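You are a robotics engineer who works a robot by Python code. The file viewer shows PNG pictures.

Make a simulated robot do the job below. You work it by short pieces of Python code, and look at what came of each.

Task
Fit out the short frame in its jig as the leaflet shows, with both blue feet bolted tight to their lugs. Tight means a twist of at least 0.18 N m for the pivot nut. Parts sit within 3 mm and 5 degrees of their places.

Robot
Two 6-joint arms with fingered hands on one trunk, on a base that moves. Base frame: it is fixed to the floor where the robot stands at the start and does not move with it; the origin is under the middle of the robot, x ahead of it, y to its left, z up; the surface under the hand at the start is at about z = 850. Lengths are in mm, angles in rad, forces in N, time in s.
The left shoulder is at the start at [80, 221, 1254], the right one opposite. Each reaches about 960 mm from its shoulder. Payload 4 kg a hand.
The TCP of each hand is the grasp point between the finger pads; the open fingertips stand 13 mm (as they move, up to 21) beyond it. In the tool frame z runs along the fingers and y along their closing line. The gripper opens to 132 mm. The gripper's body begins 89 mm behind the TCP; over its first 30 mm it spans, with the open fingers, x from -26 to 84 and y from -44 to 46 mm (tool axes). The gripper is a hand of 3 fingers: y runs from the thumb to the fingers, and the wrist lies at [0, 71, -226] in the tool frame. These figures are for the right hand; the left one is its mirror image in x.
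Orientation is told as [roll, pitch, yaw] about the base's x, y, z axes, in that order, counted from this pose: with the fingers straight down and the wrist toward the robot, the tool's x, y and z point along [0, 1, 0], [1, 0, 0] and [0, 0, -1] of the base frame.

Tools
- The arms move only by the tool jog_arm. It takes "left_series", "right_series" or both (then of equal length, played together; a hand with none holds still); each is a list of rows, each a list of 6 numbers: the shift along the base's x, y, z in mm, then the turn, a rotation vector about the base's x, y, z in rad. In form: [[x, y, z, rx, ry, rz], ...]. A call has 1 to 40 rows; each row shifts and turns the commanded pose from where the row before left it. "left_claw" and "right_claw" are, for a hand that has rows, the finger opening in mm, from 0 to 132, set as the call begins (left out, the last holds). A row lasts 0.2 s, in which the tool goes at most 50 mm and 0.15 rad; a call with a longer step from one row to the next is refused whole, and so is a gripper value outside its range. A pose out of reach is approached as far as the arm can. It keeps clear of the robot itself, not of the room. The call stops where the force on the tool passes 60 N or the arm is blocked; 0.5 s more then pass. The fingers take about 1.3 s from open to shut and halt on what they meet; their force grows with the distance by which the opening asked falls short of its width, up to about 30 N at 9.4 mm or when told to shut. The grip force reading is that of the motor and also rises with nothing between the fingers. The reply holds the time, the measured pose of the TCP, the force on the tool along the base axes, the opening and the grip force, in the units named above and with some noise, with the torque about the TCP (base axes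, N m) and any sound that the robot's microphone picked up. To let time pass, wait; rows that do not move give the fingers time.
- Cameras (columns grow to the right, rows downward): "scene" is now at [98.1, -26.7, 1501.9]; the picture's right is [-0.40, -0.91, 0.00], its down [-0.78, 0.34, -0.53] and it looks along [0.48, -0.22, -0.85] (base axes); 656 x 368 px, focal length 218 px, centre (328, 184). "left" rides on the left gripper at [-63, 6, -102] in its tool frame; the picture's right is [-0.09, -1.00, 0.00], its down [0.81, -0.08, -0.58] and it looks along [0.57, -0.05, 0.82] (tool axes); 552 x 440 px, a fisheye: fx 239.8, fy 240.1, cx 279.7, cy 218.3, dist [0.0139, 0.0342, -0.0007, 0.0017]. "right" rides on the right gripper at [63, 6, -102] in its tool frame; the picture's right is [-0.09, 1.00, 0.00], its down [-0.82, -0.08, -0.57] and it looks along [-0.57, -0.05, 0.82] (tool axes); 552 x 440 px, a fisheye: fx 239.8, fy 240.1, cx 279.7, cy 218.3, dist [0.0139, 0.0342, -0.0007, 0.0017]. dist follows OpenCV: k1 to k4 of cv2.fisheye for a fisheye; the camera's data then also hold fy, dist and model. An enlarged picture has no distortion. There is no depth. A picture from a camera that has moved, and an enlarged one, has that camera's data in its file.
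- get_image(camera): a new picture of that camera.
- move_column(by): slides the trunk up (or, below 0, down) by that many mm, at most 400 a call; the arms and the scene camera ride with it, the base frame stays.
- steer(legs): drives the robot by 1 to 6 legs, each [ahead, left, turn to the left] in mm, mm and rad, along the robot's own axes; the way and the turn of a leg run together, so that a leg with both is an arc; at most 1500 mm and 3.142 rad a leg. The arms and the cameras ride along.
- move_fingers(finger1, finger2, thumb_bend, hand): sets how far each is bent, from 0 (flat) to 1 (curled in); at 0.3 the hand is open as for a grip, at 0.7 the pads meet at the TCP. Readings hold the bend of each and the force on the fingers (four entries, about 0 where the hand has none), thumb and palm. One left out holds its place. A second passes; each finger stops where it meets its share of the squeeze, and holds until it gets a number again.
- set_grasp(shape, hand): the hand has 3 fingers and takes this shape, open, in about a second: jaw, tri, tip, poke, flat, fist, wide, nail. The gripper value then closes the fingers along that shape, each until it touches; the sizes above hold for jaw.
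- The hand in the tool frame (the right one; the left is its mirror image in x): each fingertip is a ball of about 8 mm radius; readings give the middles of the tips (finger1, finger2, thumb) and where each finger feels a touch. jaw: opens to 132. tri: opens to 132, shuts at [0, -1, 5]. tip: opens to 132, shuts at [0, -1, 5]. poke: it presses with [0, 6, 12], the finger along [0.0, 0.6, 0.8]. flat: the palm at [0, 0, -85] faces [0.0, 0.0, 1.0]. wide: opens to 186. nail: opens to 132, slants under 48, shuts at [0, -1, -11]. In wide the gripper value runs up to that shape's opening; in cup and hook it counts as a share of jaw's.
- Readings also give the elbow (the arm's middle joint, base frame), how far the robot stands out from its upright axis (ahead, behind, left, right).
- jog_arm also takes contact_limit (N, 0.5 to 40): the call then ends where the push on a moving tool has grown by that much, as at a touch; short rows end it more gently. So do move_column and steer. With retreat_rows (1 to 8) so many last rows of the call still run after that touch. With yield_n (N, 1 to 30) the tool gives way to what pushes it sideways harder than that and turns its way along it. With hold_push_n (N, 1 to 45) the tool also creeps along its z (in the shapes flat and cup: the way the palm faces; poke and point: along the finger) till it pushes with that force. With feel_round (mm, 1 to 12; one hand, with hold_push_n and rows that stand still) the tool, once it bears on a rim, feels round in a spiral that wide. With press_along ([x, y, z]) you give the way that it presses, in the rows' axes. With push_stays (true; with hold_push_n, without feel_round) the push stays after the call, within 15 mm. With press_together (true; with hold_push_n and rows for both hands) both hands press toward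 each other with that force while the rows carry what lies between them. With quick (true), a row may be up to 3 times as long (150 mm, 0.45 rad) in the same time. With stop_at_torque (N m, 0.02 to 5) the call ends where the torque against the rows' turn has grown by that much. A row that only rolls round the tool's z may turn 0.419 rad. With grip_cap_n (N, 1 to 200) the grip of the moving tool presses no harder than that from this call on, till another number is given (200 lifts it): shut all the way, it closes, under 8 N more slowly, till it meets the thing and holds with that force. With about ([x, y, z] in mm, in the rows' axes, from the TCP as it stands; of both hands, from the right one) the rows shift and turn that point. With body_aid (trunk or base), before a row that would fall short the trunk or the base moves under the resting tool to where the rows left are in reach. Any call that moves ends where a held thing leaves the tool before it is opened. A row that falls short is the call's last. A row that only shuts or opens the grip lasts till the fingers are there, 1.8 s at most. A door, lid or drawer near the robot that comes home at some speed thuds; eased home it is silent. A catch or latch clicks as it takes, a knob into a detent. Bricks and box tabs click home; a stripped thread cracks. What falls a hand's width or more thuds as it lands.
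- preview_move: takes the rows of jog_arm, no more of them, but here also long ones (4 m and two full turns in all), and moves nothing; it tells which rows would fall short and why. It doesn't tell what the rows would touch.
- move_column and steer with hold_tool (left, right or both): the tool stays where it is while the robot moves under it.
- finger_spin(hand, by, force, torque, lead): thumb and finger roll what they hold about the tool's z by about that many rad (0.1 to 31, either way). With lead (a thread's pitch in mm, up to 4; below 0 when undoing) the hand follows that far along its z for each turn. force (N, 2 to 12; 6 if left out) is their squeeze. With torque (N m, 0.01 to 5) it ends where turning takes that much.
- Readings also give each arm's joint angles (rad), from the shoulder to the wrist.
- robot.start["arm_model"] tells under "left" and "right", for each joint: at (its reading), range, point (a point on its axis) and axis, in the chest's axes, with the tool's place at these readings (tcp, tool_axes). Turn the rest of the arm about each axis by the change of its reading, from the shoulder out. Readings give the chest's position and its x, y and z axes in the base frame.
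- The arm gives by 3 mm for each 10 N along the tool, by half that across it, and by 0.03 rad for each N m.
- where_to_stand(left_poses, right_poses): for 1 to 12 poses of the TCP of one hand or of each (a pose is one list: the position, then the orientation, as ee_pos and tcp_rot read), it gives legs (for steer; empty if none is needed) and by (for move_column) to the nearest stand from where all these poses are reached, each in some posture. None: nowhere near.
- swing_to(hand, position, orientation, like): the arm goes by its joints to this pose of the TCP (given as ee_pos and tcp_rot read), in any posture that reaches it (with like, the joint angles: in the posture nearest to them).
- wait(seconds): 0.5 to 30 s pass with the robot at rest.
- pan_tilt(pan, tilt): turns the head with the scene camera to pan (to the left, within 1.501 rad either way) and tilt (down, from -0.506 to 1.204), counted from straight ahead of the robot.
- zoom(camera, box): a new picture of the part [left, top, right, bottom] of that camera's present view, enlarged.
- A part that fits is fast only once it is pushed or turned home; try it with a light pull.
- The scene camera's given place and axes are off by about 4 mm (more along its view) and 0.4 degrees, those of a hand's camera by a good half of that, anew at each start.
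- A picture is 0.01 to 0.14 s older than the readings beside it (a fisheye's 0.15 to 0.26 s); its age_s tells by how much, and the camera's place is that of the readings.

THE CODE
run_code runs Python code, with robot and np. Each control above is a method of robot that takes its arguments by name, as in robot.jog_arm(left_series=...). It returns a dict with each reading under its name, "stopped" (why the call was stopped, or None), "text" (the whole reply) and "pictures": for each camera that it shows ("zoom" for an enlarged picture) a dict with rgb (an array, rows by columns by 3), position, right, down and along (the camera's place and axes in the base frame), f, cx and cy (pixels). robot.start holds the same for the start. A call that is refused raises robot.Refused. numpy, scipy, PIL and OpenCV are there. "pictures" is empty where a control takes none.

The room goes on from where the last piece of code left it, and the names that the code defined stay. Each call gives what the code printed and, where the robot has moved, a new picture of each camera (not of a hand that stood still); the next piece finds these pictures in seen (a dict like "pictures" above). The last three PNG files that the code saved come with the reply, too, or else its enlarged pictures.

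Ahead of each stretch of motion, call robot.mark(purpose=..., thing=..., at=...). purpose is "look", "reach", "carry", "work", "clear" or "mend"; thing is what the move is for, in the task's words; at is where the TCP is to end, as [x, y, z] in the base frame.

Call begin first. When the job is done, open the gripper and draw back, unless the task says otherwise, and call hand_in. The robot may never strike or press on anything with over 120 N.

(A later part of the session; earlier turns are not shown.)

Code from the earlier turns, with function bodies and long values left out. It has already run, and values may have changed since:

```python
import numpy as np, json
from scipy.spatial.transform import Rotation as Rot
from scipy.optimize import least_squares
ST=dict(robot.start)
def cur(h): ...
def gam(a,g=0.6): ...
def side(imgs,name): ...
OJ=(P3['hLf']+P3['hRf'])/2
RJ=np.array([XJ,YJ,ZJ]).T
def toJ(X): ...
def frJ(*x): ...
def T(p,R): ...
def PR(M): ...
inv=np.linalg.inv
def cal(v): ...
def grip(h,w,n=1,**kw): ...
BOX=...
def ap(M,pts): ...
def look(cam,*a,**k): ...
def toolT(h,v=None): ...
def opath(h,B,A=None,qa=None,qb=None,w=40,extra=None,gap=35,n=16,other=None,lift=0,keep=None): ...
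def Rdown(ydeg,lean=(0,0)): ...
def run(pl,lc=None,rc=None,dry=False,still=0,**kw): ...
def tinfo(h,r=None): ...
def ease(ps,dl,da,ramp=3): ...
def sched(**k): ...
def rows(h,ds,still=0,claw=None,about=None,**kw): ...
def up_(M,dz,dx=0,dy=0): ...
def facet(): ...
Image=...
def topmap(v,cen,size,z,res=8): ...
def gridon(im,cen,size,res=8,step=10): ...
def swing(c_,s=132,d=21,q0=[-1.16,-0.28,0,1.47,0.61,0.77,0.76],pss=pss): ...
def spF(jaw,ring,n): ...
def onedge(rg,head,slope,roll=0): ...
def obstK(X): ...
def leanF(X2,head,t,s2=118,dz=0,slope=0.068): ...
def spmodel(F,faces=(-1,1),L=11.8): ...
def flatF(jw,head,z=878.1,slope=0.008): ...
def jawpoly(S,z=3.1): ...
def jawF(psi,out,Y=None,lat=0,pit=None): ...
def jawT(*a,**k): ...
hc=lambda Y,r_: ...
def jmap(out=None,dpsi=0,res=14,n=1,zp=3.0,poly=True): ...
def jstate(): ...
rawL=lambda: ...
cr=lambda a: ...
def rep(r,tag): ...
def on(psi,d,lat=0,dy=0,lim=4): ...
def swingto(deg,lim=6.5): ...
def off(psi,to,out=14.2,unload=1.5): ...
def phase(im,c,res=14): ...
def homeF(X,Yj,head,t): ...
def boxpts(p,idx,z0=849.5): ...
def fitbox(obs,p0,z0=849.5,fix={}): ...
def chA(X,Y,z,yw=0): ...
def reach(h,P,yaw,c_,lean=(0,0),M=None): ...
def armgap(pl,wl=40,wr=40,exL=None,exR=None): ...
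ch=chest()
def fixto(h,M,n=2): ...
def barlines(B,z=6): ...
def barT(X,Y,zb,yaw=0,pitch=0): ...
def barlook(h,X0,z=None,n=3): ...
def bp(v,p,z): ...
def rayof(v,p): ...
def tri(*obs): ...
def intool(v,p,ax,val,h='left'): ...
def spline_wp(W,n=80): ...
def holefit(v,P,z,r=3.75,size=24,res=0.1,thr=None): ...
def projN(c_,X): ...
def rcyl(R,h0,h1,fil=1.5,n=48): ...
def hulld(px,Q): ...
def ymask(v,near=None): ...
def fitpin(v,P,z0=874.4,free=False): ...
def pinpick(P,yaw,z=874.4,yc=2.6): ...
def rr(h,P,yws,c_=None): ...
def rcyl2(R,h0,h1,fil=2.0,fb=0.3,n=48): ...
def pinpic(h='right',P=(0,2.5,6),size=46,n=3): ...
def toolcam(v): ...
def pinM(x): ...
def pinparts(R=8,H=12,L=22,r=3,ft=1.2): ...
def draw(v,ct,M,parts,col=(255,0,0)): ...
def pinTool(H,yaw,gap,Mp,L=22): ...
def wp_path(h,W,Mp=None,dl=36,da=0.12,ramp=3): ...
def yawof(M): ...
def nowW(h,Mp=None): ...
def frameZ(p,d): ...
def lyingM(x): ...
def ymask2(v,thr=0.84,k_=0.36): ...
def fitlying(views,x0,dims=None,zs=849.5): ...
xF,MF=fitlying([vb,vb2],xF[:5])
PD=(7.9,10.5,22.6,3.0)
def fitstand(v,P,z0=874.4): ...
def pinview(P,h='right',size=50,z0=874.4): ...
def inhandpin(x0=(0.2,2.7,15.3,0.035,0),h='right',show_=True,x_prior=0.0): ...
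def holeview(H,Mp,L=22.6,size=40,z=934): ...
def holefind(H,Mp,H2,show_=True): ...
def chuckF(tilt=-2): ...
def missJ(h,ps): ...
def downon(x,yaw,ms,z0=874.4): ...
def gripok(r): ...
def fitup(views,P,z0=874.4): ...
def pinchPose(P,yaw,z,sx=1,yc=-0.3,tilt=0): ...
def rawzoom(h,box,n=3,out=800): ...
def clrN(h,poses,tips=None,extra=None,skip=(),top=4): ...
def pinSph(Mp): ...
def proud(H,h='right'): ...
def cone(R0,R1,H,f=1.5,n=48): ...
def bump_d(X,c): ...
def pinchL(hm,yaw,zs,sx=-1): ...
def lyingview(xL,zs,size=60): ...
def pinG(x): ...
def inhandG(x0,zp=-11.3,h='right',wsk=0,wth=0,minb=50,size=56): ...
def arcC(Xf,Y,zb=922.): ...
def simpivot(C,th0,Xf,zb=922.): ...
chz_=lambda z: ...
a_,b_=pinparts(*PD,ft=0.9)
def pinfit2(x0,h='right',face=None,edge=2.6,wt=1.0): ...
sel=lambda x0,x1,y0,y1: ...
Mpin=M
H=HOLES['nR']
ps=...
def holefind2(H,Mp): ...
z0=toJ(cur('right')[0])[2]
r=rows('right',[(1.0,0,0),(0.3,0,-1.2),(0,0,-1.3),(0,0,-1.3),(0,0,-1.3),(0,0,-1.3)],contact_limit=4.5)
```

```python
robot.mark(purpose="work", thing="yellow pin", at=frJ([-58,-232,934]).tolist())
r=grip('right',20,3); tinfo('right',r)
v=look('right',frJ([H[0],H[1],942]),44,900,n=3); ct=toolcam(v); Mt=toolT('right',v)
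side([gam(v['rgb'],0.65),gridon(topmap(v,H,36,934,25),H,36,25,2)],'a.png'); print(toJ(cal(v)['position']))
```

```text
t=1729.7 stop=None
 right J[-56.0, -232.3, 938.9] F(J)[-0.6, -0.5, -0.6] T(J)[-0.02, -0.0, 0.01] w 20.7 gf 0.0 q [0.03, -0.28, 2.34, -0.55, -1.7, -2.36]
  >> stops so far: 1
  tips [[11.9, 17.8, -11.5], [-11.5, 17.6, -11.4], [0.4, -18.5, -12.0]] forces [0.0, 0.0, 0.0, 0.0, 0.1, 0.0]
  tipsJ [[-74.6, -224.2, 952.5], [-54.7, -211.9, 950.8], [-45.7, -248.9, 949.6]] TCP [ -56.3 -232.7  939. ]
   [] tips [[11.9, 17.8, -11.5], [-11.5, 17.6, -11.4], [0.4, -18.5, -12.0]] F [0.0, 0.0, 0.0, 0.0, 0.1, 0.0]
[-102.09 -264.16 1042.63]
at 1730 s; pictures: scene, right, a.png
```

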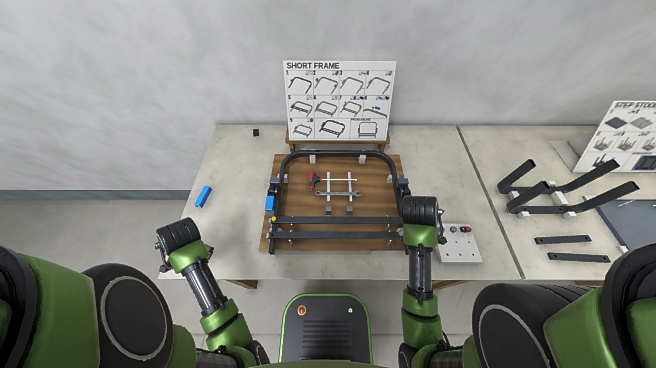

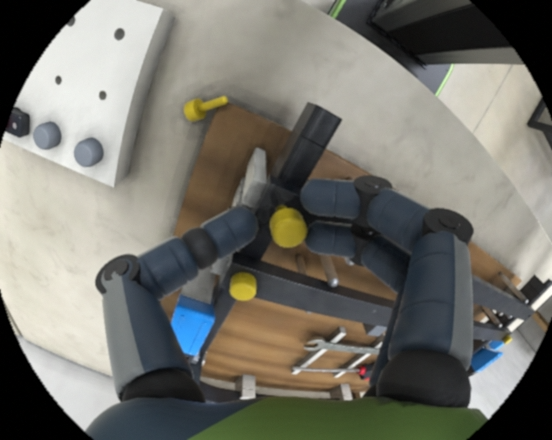

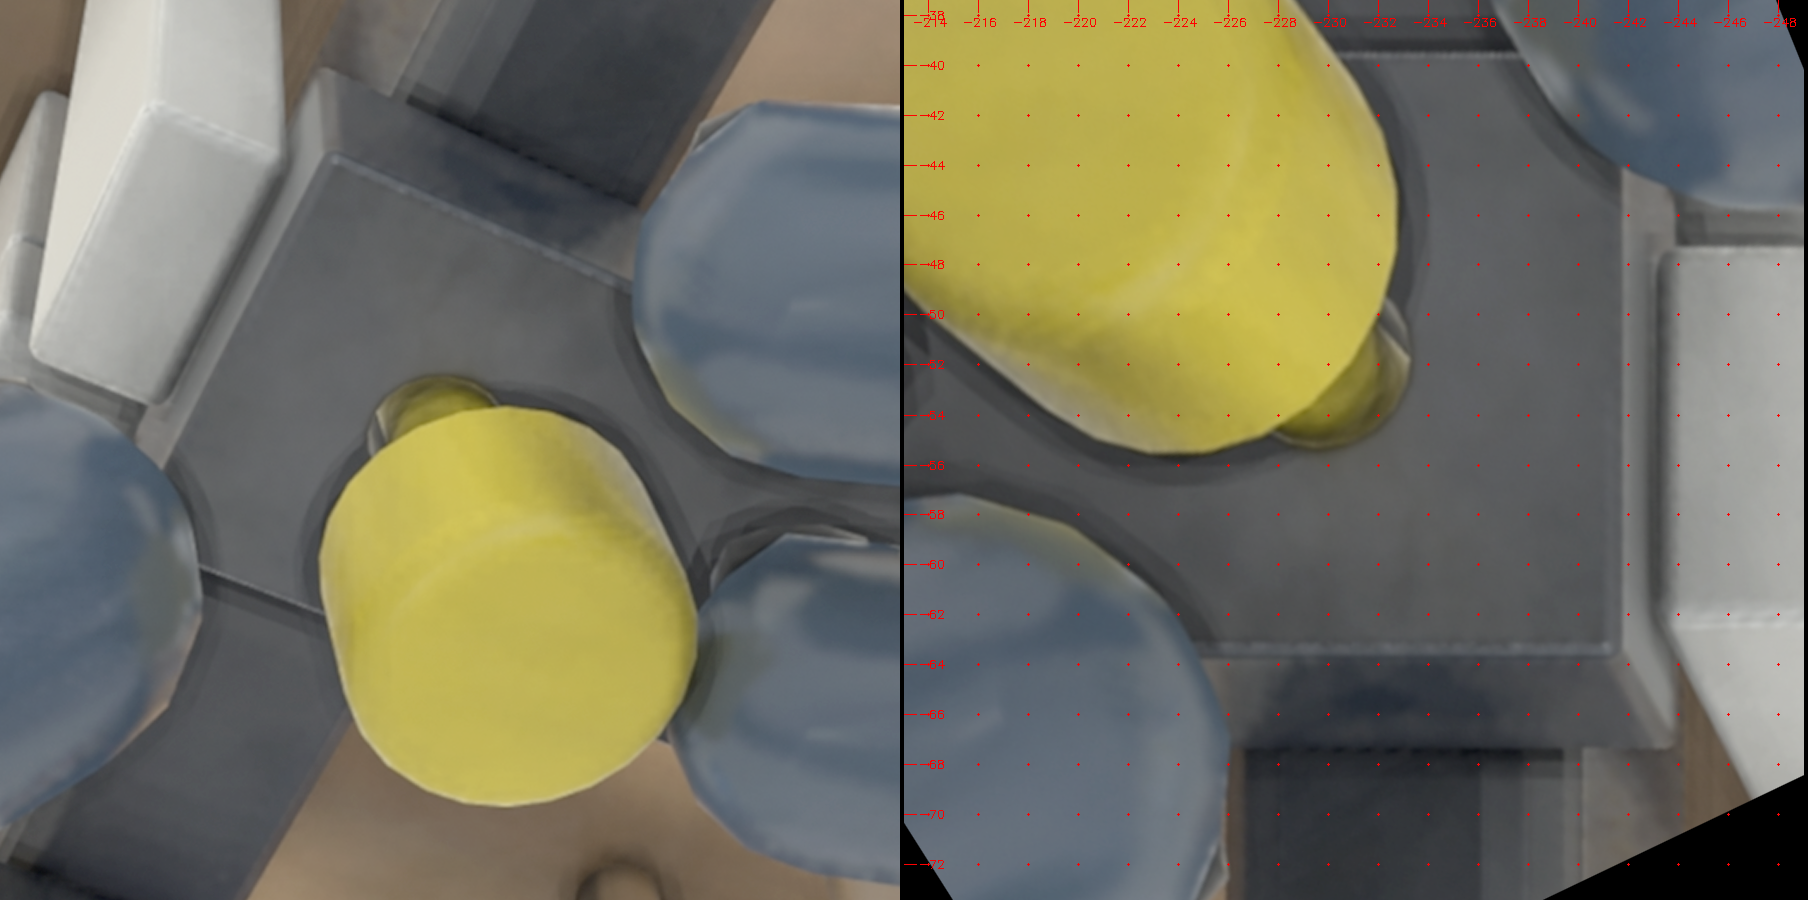

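```python
c=ymask2(v,k_=0.3); c=c[(c[:,1]>430)|(c[:,0]>505)][::5]; c_=cal(v)
def stM(x): return T(frJ(x[:3]),Rot.from_rotvec(RJ@[x[3],x[4],0]).as_matrix()@Rdown(0))
cam=toJ(c_['position'])
for zs in(935,936):
    hole=cam[:2]+(np.array([-51.6,-229.6])-cam[:2])*(cam[2]-zs)/(cam[2]-934)
    def res(x):
        M=stM(x); return np.r_[hulld(projN(c_,ap(M,a_)),c)/8,(toJ(ap(M,[[0,0,22.6]])[0])[2]-(zs-12.3))/0.3]
    s=least_squares(res,[-53,-229,946,0,0],x_scale=[1,1,1,.03,.03],loss='soft_l1'); M=stM(s.x); P=(ap(M,[[0,0,0],[0,0,10.3],[0,0,22.6]])-OJ)@RJ
    print(zs,'hole',hole.round(2),'axis at head, bar top, tip (rel. hole)',(P[:,:2]-hole).round(2).tolist(),np.sqrt(np.mean(s.fun**2)).round(2))
side([draw(v,c_,M,(a_,b_))],'a.png'); print('head mid in tool',ap(inv(Mt)@M,[[0,0,-5]]).round(1))
```

```text
935 hole [ -52.06 -229.92] axis at head, bar top, tip (rel. hole) [[-0.65, 1.07], [-0.04, 0.02], [0.7, -1.24]] 0.43
936 hole [ -52.53 -230.24] axis at head, bar top, tip (rel. hole) [[-0.24, 1.34], [0.4, 0.31], [1.16, -0.92]] 0.35
head mid in tool [[ -4.1   2.8 -12.5]]
at 1730 s; pictures: a.png
```

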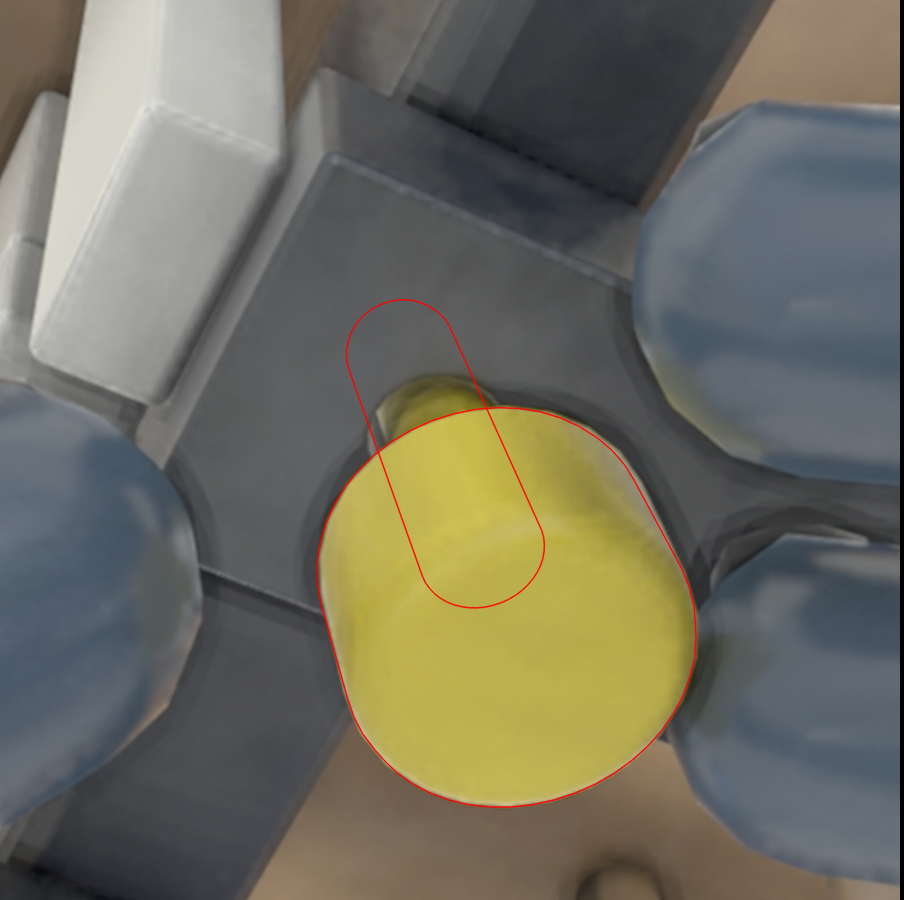

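```python
r=rows('right',[(0.9,-1.3,0.5),(0.8,-1.2,0.3),(0.7,-1.0,0)],still=3,contact_limit=2.5); tinfo('right',r)
v=look('right',frJ([H[0],H[1],942]),44,900,n=3); side([gam(v['rgb'],0.65)],'a.png')
```

```text
t=1731.0 stop=None
 right J[-54.3, -235.4, 938.8] F(J)[-0.4, 1.1, -0.3] T(J)[0.0, -0.02, -0.02] w 20.7 gf 0.0 q [0.04, -0.27, 2.34, -0.55, -1.7, -2.37]
  >> stops so far: 1
  tipsJ [[-72.6, -227.1, 952.5], [-53.7, -213.9, 949.7], [-43.7, -251.7, 949.6]] TCP [ -54.2 -235.5  938.9]
   [] tips [[11.9, 17.8, -11.5], [-11.2, 18.8, -10.2], [0.4, -18.5, -12.0]] F [0.0, 0.0, 0.1, 0.0, 0.0, 0.1]
at 1731 s; pictures: scene, right, a.png
```

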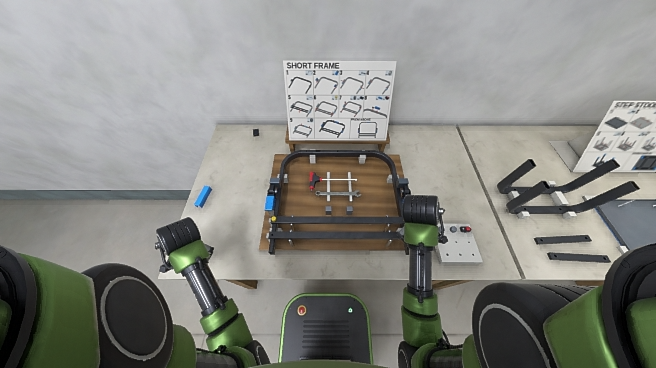

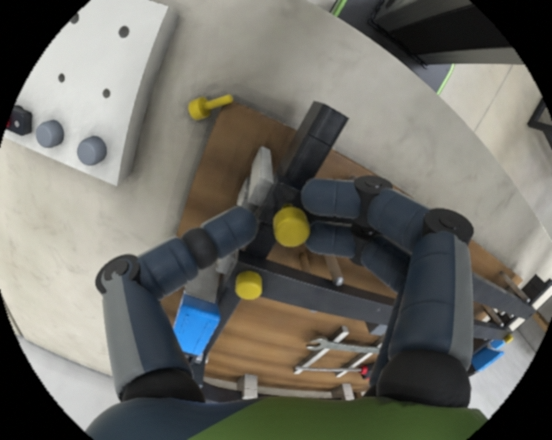

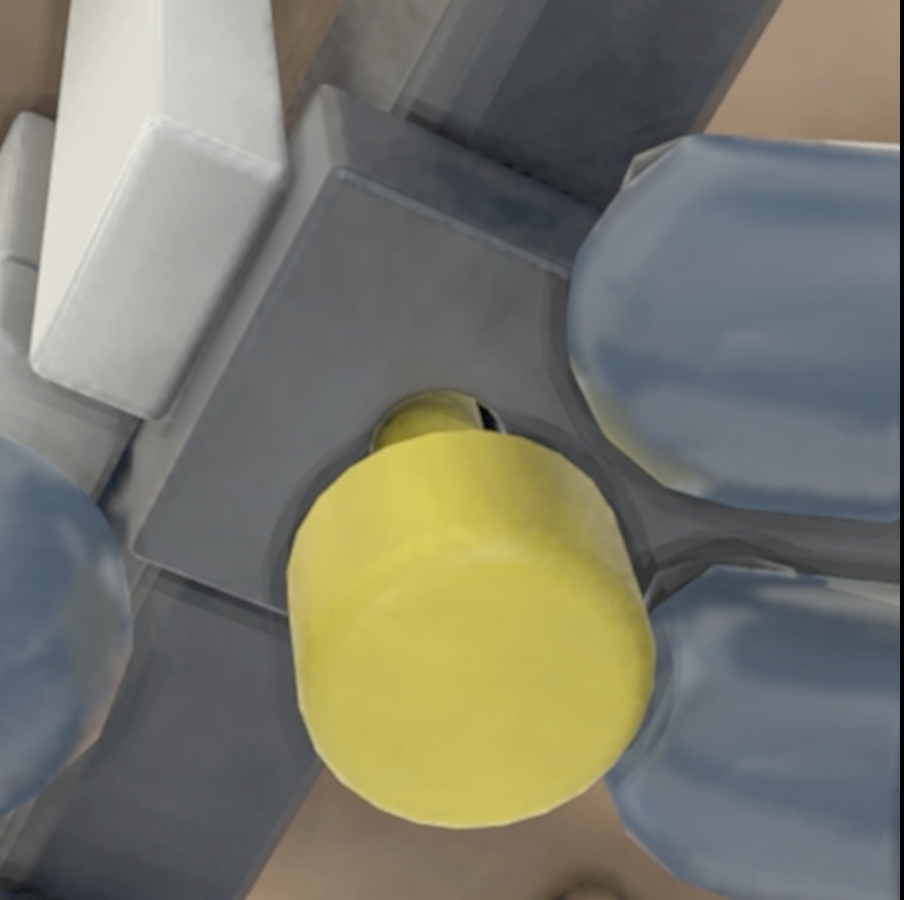

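```python
r=rows('right',[(0.4,-0.9,0),(0.4,-0.9,0)],still=3,contact_limit=2.5); tinfo('right',r)
v=look('right',frJ([H[0],H[1],942]),44,900,n=3); side([gam(v['rgb'],0.65)],'a.png')
```

```text
t=1732.5 stop=None
 right J[-54.3, -236.4, 939.9] F(J)[-0.2, 0.4, -0.7] T(J)[-0.02, 0.04, 0.05] w 20.7 gf 0.1 q [0.05, -0.27, 2.34, -0.54, -1.7, -2.38]
  >> stops so far: 1
  tipsJ [[-72.1, -228.2, 953.8], [-51.9, -215.5, 951.9], [-43.2, -252.8, 950.8]] TCP [ -53.8 -236.6  940.2]
   ['right_touch: [-, [-7.4, 12.9, -3.2], -]'] tips [[11.9, 17.8, -11.5], [-12.0, 17.7, -11.3], [0.4, -18.5, -12.0]] F [0.0, 0.6, 0.1, 0.1, 0.0, 0.0]
at 1733 s; pictures: scene, a.png
```

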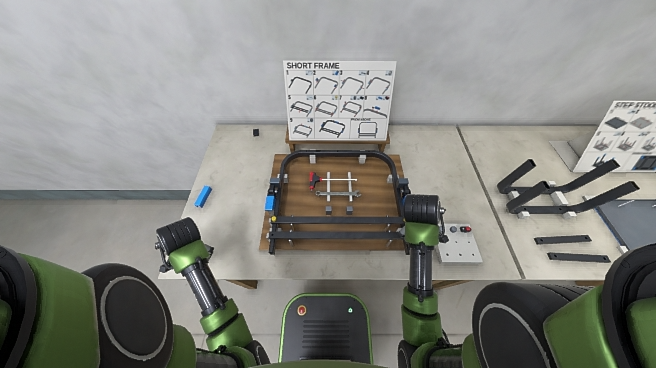

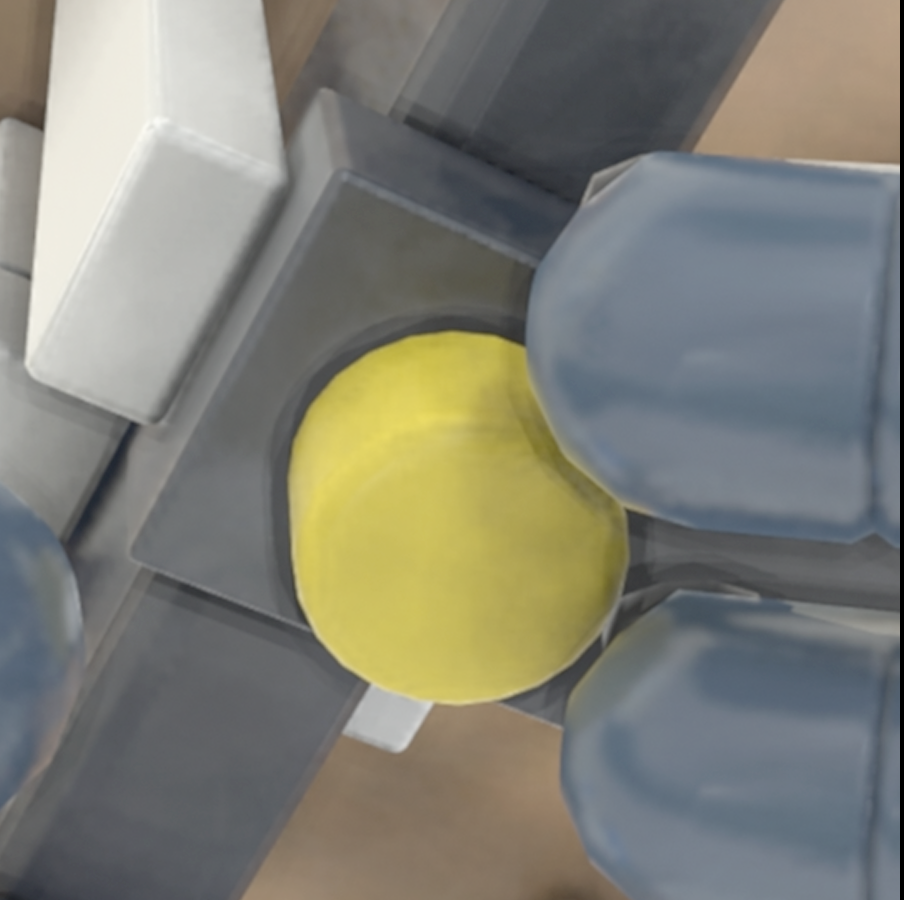

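```python
r=rows('right',[(-2.1,2.3,-0.8),(-2.0,2.2,-1.2)],still=1)
r=grip('right',0,2,grip_cap_n=7); tinfo('right',r)
r=rows('right',[(0,0,-1.1)]*7,contact_limit=9); tinfo('right',r)
v=look('right',frJ([H[0],H[1],942]),44,900,n=3); side([gam(v['rgb'],0.65)],'a.png')
```

```text
t=1734.1 stop=None
 right J[-56.9, -233.0, 937.0] F(J)[0.2, -0.1, -0.4] T(J)[-0.02, -0.0, -0.02] w 20.7 gf 0.0 q [0.03, -0.28, 2.34, -0.55, -1.7, -2.36]
  >> stops so far: 1
t=1735.7 stop=None
 right J[-57.1, -232.9, 937.3] F(J)[-0.3, 0.8, 1.5] T(J)[0.02, 0.01, 0.0] w 4.7 gf 5.7 q [0.03, -0.28, 2.34, -0.55, -1.7, -2.36]
  >> stops so far: 1
  tips [[12.4, 5.7, -11.5], [-13.2, 14.6, -9.7], [0.4, -10.3, -13.0]] forces [0.0, 2.9, 0.0, 0.1, 2.4, 0.1]
  tipsJ [[-69.5, -235.2, 950.5], [-52.8, -214.1, 947.6], [-50.8, -242.5, 950.0]] TCP [ -57.2 -233.2  937.8]
   ['right_touch: [-, [-6.5, 9.2, -4.2], [-1.7, -4.9, -6.7]]'] tips [[12.4, 5.7, -11.5], [-13.2, 14.6, -9.7], [0.4, -10.3, -13.0]] F [0.0, 2.9, 0.0, 0.1, 2.4, 0.1]
t=1737.6 stop=stopped in row 7 (right hand): the force on the tool changed by as much as was asked; the commanded pose now lies on the row's line, as far along as the tool got
 right J[-56.5, -232.7, 936.3] F(J)[-0.3, 2.3, 3.9] T(J)[-0.02, -0.01, 0.01] w 4.7 gf 5.5 q [0.04, -0.28, 2.34, -0.55, -1.69, -2.36]
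  >> heard: snap | stops so far: 1 | stopped in row 7 (right hand): the force on the tool changed by as much as was asked; the commanded pose now lies on the row's line, as far along as the tool got
  tipsJ [[-68.1, -235.9, 949.6], [-52.4, -213.8, 946.3], [-50.4, -242.2, 948.7]] TCP [ -56.7 -233.   936.4]
   ['right_touch: [-, [-6.8, 8.8, -4.0], [-2.5, -5.2, -7.6]]'] tips [[12.0, 4.5, -12.1], [-13.2, 14.6, -9.7], [0.4, -10.3, -13.0]] F [0.1, 5.4, 0.0, 0.0, 4.6, 0.1]
at 1738 s; pictures: scene, right, a.png
```

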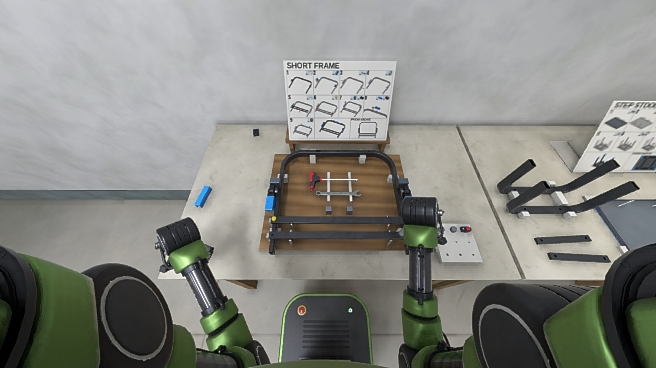

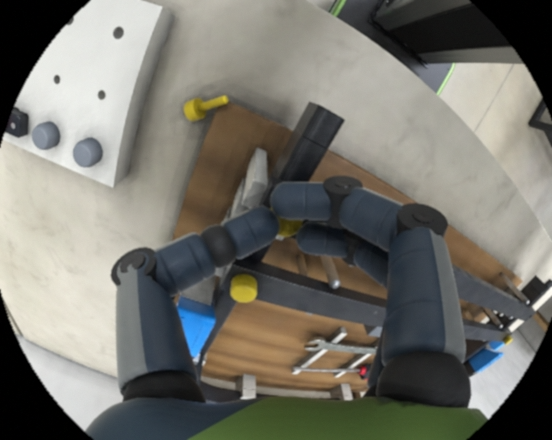

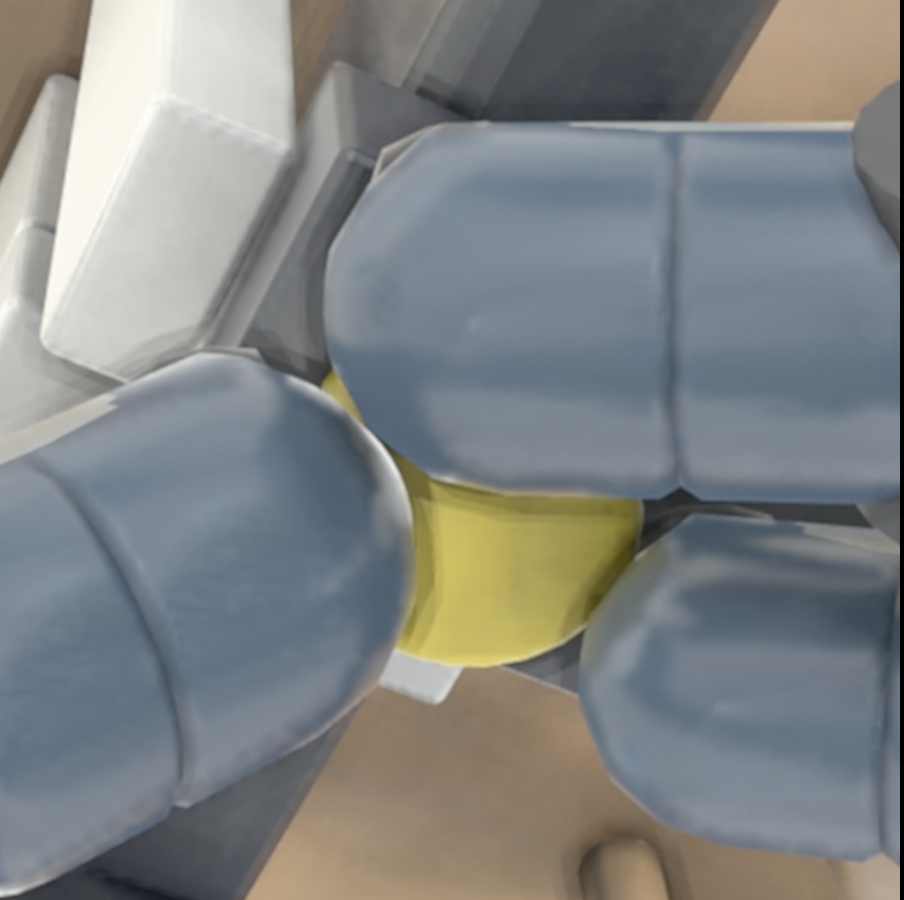

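```python
r=rows('right',[(0,0,1.7)]*4,still=2); tinfo('right',r)
v=look('right',frJ([H[0],H[1],942]),44,900,n=3); side([gam(v['rgb'],0.65)],'a.png')
```

```text
t=1739.1 stop=None
 right J[-57.5, -234.1, 942.1] F(J)[0.2, 1.2, -1.2] T(J)[-0.01, -0.02, 0.03] w 0.3 gf 7.0 q [0.03, -0.27, 2.35, -0.55, -1.72, -2.37]
  >> stops so far: 1
  tipsJ [[-67.8, -238.4, 955.0], [-53.3, -216.5, 951.4], [-52.0, -241.7, 953.6]] TCP [ -57.6 -234.   942.1]
   ['right_touch: [-, [-6.9, 9.2, -1.8], [-5.3, -6.0, -3.2]]'] tips [[11.9, 2.6, -11.9], [-12.3, 13.2, -9.2], [0.2, -8.6, -12.1]] F [0.0, 4.8, 0.0, 0.0, 4.7, 0.0]
at 1739 s; pictures: scene, right, a.png
```

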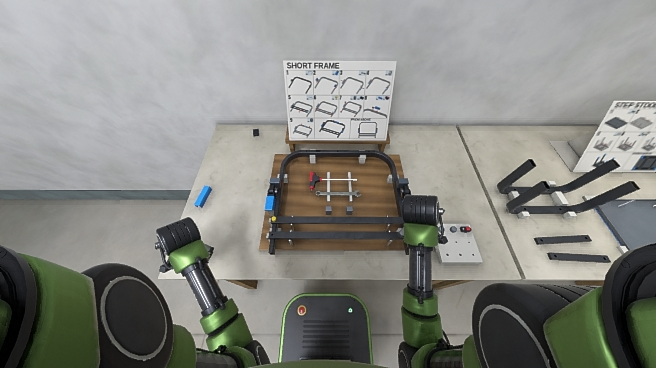

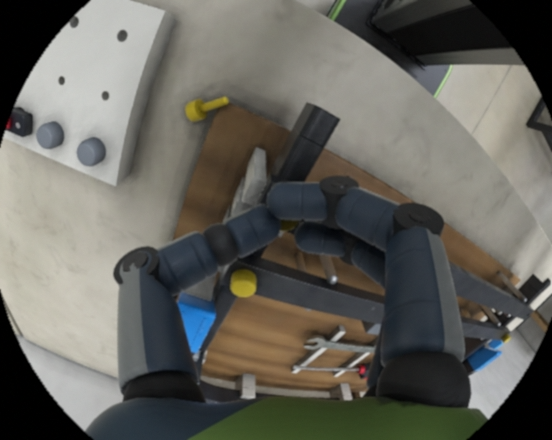

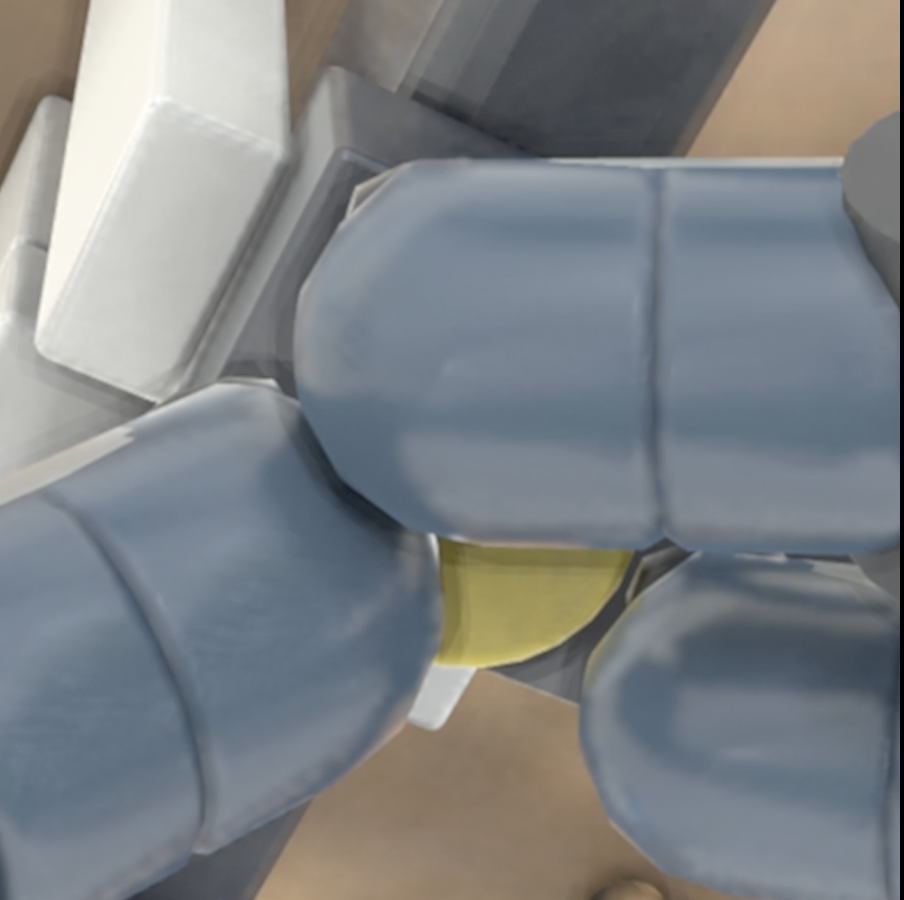

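```python
BOX['pinnR']=([-63.5,-239,934],[-47,-223,944.6])
v=look('right',frJ([-76,-297,860]),80,800,n=3); xF,MF=fitlying([v],xF[:5],dims=PD)
print('head mid',toJ(ap(MF,[[0,0,-4.6]])[0]).round(1),'tip',toJ(ap(MF,[[0,0,22.6]])[0]).round(1))
imA=np.array(Image.open('a.png')); side([imA,gridon(topmap(v,(-76,-297),50,861,16),(-76,-297),50,16,5)],'a.png')
rr('right',[-66,-311,850],[195,208,220]); rr('right',[-80,-285,863],[208]); rr('right',[38,112,890],[280]); rr('right',[22,112,945],[280]); rr('right',[-50,230,950],[260,280])
```

```text
[ -71.48 -302.27  859.51    2.27    0.29] [130.1  16.7] rms 5.51
head mid [ -68.6 -305.6  858.2] tip [ -85.4 -285.7  866. ]
  right [-66, -311, 850] 195 0.11 [ 0.69 -0.35  2.12  0.57 -1.35  2.18]
  right [-66, -311, 850] 208 0.15 [ 0.72 -0.31  2.09  0.65 -1.51  1.98]
  right [-66, -311, 850] 220 0.19 [ 0.73 -0.27  2.06  0.69 -1.65  1.82]
  right [-80, -285, 863] 208 0.07 [ 0.67 -0.39  2.18  0.63 -1.49  2.03]
  right [38, 112, 890] 280 0.4 [-0.51  0.16  1.73  0.65 -1.6   2.03]
  right [22, 112, 945] 280 0.28 [-0.53  0.16  1.89  0.66 -1.72  2.14]
  right [-50, 230, 950] 260 0.3 [-0.9   0.18  1.88  0.32 -1.43  2.7 ]
  right [-50, 230, 950] 280 0.44 [-0.85  0.22  1.83  0.53 -1.56  2.38]
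at 1739 s; pictures: a.png
```

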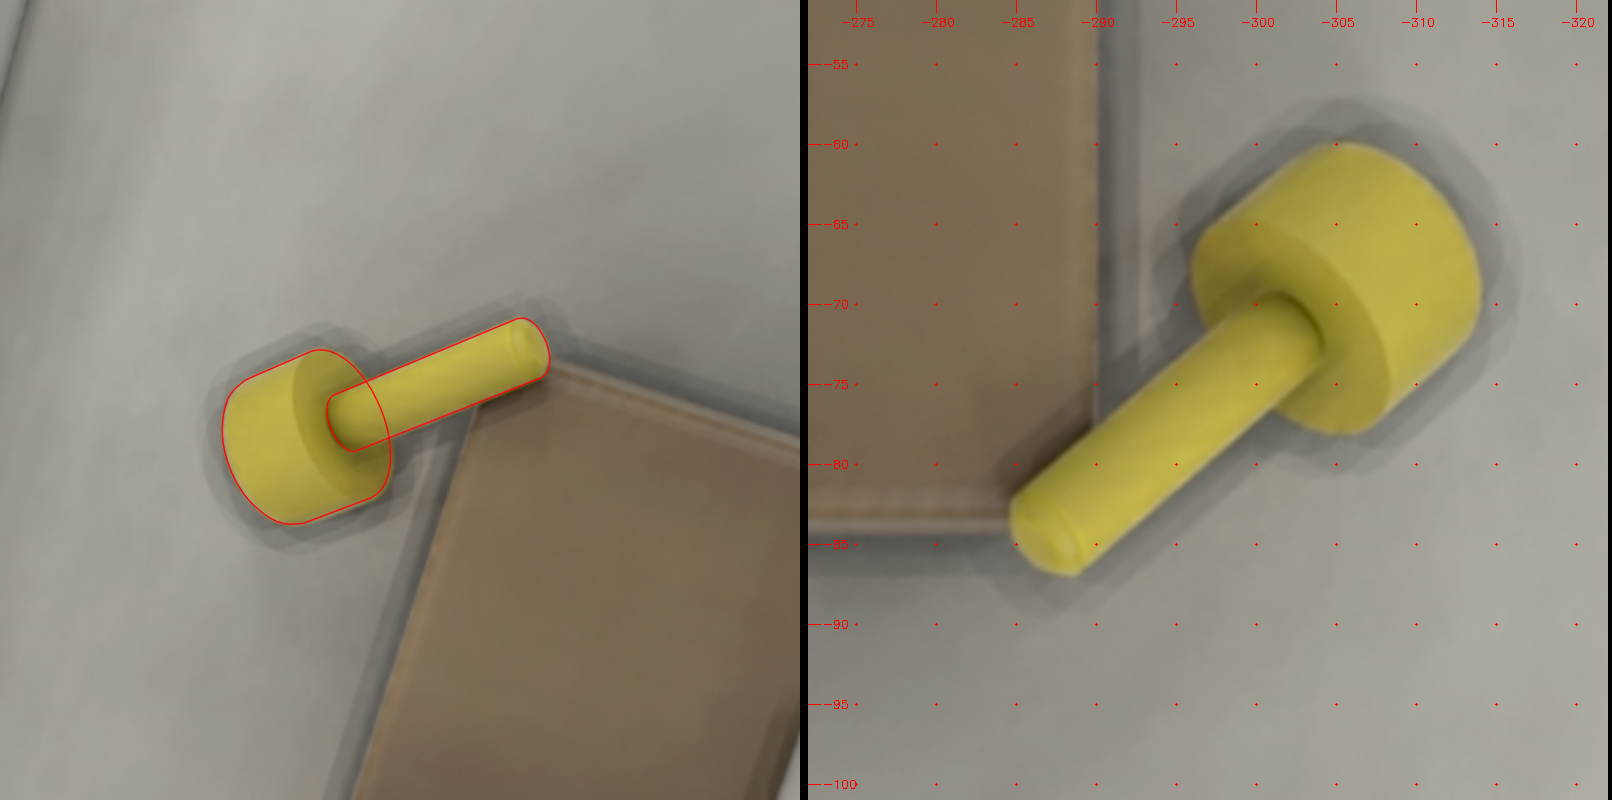

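```python
import inspect
import linecache
v1=look('scene',frJ([-72,-300,860]),110,800,n=3); v2=look('right',frJ([-72,-300,860]),110,800,n=3)
side([draw(v1,cal(v1),MF,pinparts(*PD,ft=0.9)),draw(v2,cal(v2),MF,pinparts(*PD,ft=0.9))],'a.png')
from PIL import Image
Image.fromarray(robot.get_image(camera='scene')['pictures']['scene']['rgb']).resize((1312,736),Image.LANCZOS).save('b.png')
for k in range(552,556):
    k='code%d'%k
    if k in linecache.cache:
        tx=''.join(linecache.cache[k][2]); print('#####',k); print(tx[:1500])
```

```text
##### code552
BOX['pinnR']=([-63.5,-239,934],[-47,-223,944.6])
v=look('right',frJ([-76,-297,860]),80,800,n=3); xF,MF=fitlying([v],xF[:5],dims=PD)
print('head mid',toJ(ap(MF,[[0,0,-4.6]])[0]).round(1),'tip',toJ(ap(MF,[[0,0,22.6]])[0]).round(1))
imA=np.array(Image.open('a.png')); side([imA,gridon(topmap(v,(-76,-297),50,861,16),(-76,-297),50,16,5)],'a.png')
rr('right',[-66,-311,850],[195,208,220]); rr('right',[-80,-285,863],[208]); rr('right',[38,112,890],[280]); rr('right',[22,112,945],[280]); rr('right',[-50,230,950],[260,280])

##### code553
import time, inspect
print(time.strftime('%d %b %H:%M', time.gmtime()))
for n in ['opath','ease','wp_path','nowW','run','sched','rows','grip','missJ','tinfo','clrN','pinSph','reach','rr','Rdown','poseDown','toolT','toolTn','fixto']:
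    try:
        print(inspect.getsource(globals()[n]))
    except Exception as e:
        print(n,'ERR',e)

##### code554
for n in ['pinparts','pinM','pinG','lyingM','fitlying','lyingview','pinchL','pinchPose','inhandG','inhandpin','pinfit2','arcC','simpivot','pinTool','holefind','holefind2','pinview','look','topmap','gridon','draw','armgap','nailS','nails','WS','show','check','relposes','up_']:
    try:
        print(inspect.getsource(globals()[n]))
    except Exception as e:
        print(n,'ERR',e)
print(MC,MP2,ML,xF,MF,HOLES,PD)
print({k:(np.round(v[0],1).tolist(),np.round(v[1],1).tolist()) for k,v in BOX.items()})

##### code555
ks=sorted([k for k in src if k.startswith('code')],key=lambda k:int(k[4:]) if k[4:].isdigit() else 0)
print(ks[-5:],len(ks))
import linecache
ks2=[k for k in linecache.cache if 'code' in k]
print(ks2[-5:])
at 1739 s; pictures: a.png, b.png
```

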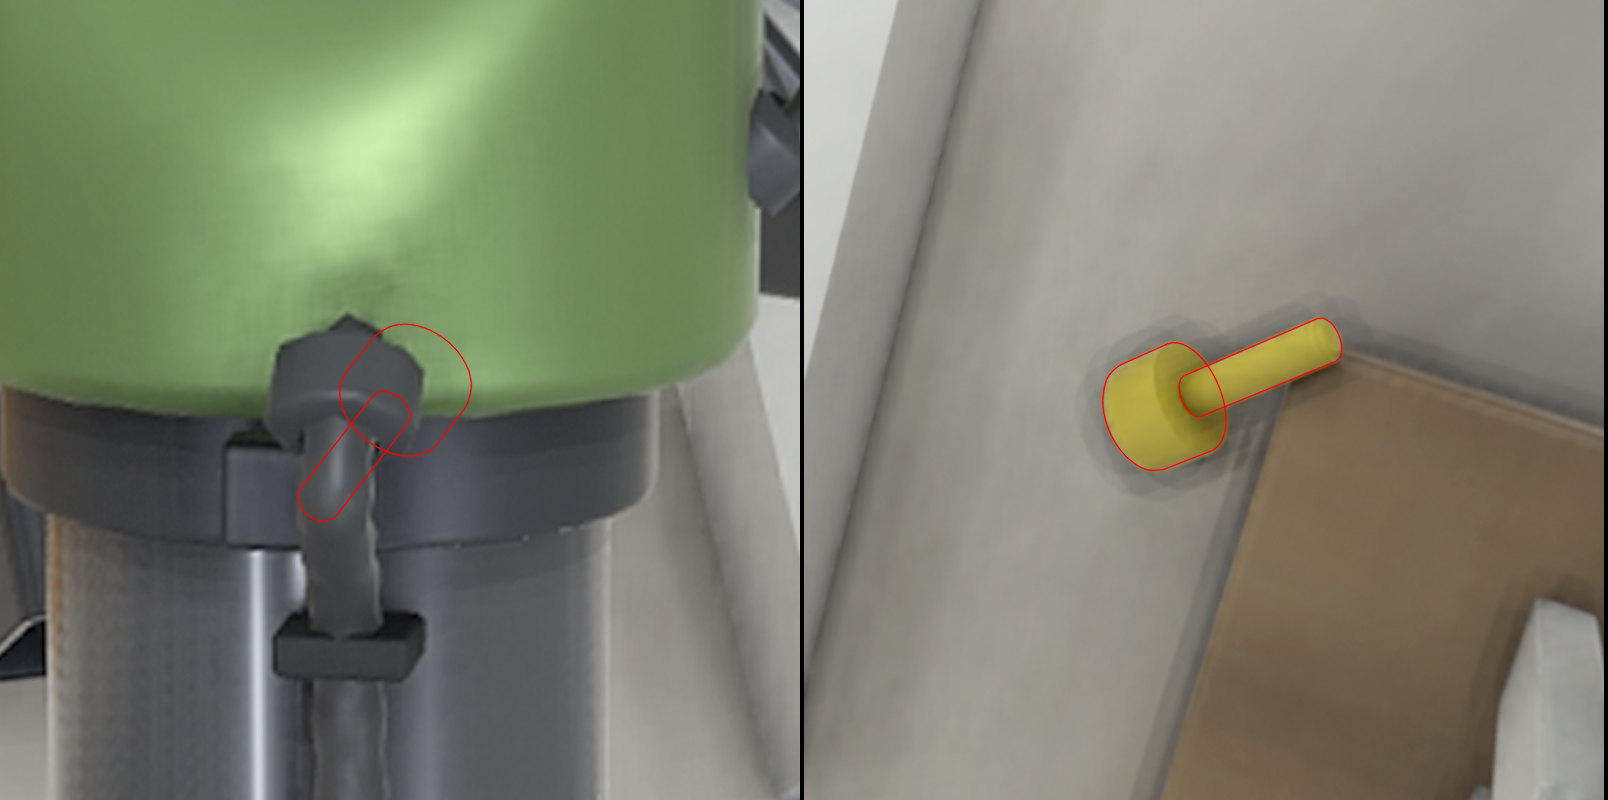

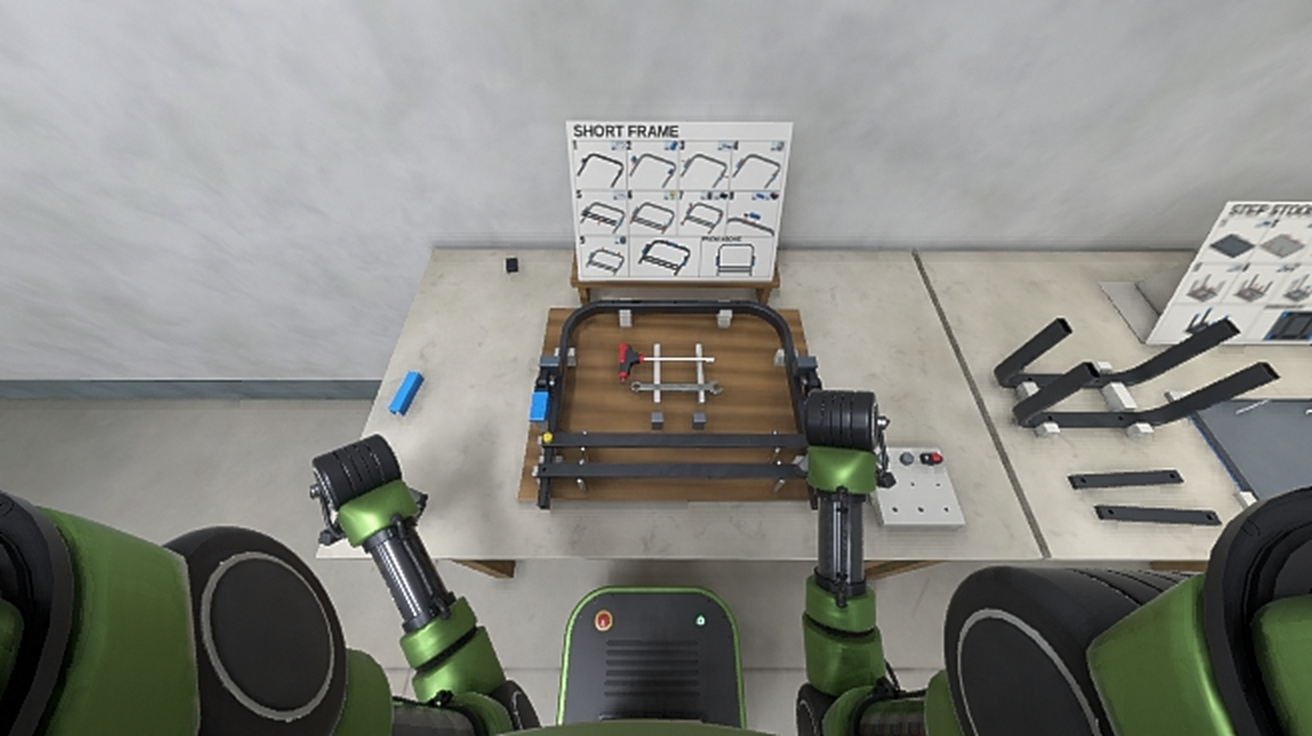

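```python
BOX['lyingpin']=([-89,-316,849],[-58,-282,869])
print(ST['right_fingertips'],ST['left_fingertips'],ST['left_width'])
def ballPose(P,yaw,zn,k=0,w=20):
    """pose with ball k over P and the nails at height zn"""
    Rm=Rdown(yaw); b=[(12,w/2+6.5),(-12,w/2+6.5),(0,-w/2-7.5)][k]; return T(frJ([P[0],P[1],zn])-Rm@[b[0],b[1],-1.3],Rm)
Mh=ballPose([-101,-287.5],181,884)
m,qb=reach('right',toJ(Mh[:3,3]),181,ch); print(m,np.round(qb,2))
p0,Rc=cur('right'); A=(p0+RJ@[0,0,16],Rc); Bp=PR(up_(Mh,22))
ps=[(p0,Rc)]+opath('right',Bp,A=A,qb=np.array(qb),w=20,gap=30)+[PR(Mh)]
ps=ease(ps,30,0.145,3); print(len(ps)); print([toJ(p).round().tolist() for p,_ in ps[::3]])
tips20=[[12,16.5,-11.5],[-12,16.5,-11.5],[0,-17.5,-11.5]]
clrN('right',ps[3:],tips20,top=6); run({'right':ps},dry=True)
print(min(armgap(sched(right=(ps,0),left=([cur('left')],0)))))
```

```text
[[11.9, 2.6, -11.9], [-12.3, 13.2, -9.2], [0.2, -8.6, -12.1]] [[-12.0, 21.8, -10.1], [11.8, 22.5, -10.6], [0.4, -23.7, -12.6]] 29.2
-0.22 [ 0.55 -0.46  0.    2.29  0.37 -1.26  2.56]
Traceback (most recent call last):
  File "code560", line 9, in <module>
    ps=[(p0,Rc)]+opath('right',Bp,A=A,qb=np.array(qb),w=20,gap=30)+[PR(Mh)]
                 ~~~~~^^^^^^^^^^^^^^^^^^^^^^^^^^^^^^^^^^^^^^^^^^^^
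  File "code61", line 25, in opath
    qb,e=ik(h,B[0],B[1],qb); assert e<3e-3,('goal out of reach',e,qb)
                                    ^^^^^^
AssertionError: ('goal out of reach', np.float64(0.007486009751414561), array([ 0.55, -0.46,  0.  ,  2.35,  0.36, -1.3 ,  2.59]))
at 1739 s; pictures: none, as the robot has not moved
```

```python
for z in(1300,1350,1410,1460,1510):
    c_=chz_(z); o=[]
    for h,P,yw in(('right',[-85,-275,884],181),('right',[-85,-275,862],181),('right',[-85,-275,862],195),('right',[-83,-280,862],210),('right',[-83,-280,862],230),('right',[-83,-280,862],250),('right',[-66,-311,850],208),('right',[-66,-311,950],208),('right',[38,112,890],280),('right',[20,112,945],280),('right',[-50,230,950],270),('right',[62,37,875],270),('right',[-125,230,905],270),('left',[62,-37,875],90),('left',[-125,-230,905],90),('left',[-106,474,850],255),('left',[147,-243,958],180)):
        o.append(round(float(reach(h,P,yw,c_)[0]),2))
    print(z,o)
```

```text
1300 [-0.03, 0.05, 0.07, 0.11, -0.02, -1.81, 0.21, -0.5, 0.16, 0.04, 0.24, 0.18, 0.27, 0.32, 0.22, 0.17, 0.54]
1350 [0.03, 0.01, 0.04, 0.1, 0.12, -0.85, 0.18, 0.08, 0.27, 0.15, 0.37, 0.29, 0.32, 0.43, 0.25, 0.13, 0.64]
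1410 [-0.2, -0.28, 0.01, 0.07, 0.13, 0.03, 0.15, 0.22, 0.4, 0.28, 0.47, 0.43, 0.38, 0.57, 0.3, 0.09, 0.53]
1460 [-0.33, -0.32, 0.0, 0.06, 0.13, 0.15, 0.15, 0.17, 0.52, 0.4, 0.53, 0.54, 0.43, 0.66, 0.35, 0.09, 0.32]
1510 [-0.23, -0.1, 0.02, 0.08, 0.14, 0.2, 0.16, 0.15, 0.6, 0.51, 0.59, 0.55, 0.48, 0.67, 0.4, 0.11, -0.35]
at 1739 s; pictures: none, as the robot has not moved
```

```python
def leanBall(P,yaw,ln,b=(12,16.5,-11.5)):
    x0=np.radians(yaw+90); t=np.tan(np.radians(ln)); Rm=Rdown(yaw,(-t*np.cos(x0),-t*np.sin(x0))); return T(frJ(P)-Rm@np.array(b),Rm)
tips20=[[12,16.5,-11.5],[-12,16.5,-11.5],[0,-17.5,-11.5]]
for yw,ln in((200,15),(200,20),(205,20),(195,20)):
    o=[]
    for P in([-100,-289.5,893],[-100,-289.5,873.6],[-76,-289,873.6]):
        M=leanBall(P,yw,ln); o.append(reach('right',None,yw,ch,M=M)[0])
    print(yw,ln,o); clrN('right',[PR(leanBall([X,-289.3,873.6],yw,ln)) for X in(-100,-88,-76)],tips20,skip=('lyingpin',),top=5)
```

```text
200 15 [0.15, 0.14, 0.19]
 clear right [('stopsR', (-0.0, 2, 38)), ('board', (0.5, 2, 54)), ('bar1', (9.5, 2, 38)), ('table', (11.5, 0, 54)), ('tubeR', (11.5, 2, 38))]
200 20 [0.2, 0.19, 0.23]
 clear right [('board', (0.5, 2, 54)), ('stopsR', (3.1, 0, 38)), ('table', (11.5, 2, 54)), ('bar1', (12.3, 2, 38)), ('tubeR', (14.6, 0, 38))]
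205 20 [0.21, 0.2, 0.25]
 clear right [('stopsR', (-2.9, 0, 38)), ('board', (0.5, 2, 54)), ('bar1', (7.0, 2, 38)), ('tubeR', (8.6, 0, 38)), ('bar2', (9.7, 0, 38))]
195 20 [0.18, 0.17, 0.22]
 clear right [('board', (0.5, 2, 54)), ('stopsR', (9.3, 0, 38)), ('table', (11.5, 2, 54)), ('footR', (17.4, 2, 38)), ('bar1', (18.0, 2, 38))]
at 1739 s; pictures: none, as the robot has not moved
```

```python
Mh=leanBall([-100,-289.5,890],193,20)
m,qb=reach('right',None,193,ch,M=Mh); print(m,np.round(qb,2))
p0,Rc=cur('right'); A=(p0+RJ@[0,0,18],Rc); Bp=PR(up_(Mh,35,0,-6))
ps=[(p0,Rc)]+opath('right',Bp,A=A,qb=np.array(qb),w=20,gap=30)+[PR(Mh)]
ps=ease(ps,30,0.145,3); print(len(ps)); print([toJ(p).round().tolist() for p,_ in ps[::3]])
clrN('right',ps[3:],tips20,top=6); run({'right':ps},dry=True)
print(min(armgap(sched(right=(ps,0),left=([cur('left')],0)))))
```

```text
0.17 [ 0.79 -0.29  0.    2.13  0.76 -1.65  2.39]
43
[[-58.0, -234.0, 942.0], [-51.0, -237.0, 968.0], [-32.0, -248.0, 985.0], [-16.0, -261.0, 990.0], [-4.0, -276.0, 989.0], [2.0, -290.0, 984.0], [2.0, -305.0, 978.0], [-2.0, -317.0, 971.0], [-12.0, -325.0, 963.0], [-26.0, -329.0, 954.0], [-41.0, -327.0, 946.0], [-57.0, -318.0, 937.0], [-72.0, -303.0, 929.0], [-86.0, -280.0, 920.0], [-87.0, -271.0, 883.0]]
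 clear right [('stopsR', (12.0, 39, 38)), ('lyingpin', (12.1, 39, 54)), ('pinnR', (16.3, 23, 38)), ('tubeR', (20.0, 39, 55)), ('board', (20.4, 39, 58)), ('bar2', (20.8, 39, 35))]
 right: 42 rows, ik err 0.0000, margins [1.07 0.12 0.12 2.1  0.12 0.57], end q [ 0.79 -0.29  0.    2.13  0.76 -1.65  2.39], elbow zmin 1037
every row is in reach
198
at 1739 s; pictures: scene
```

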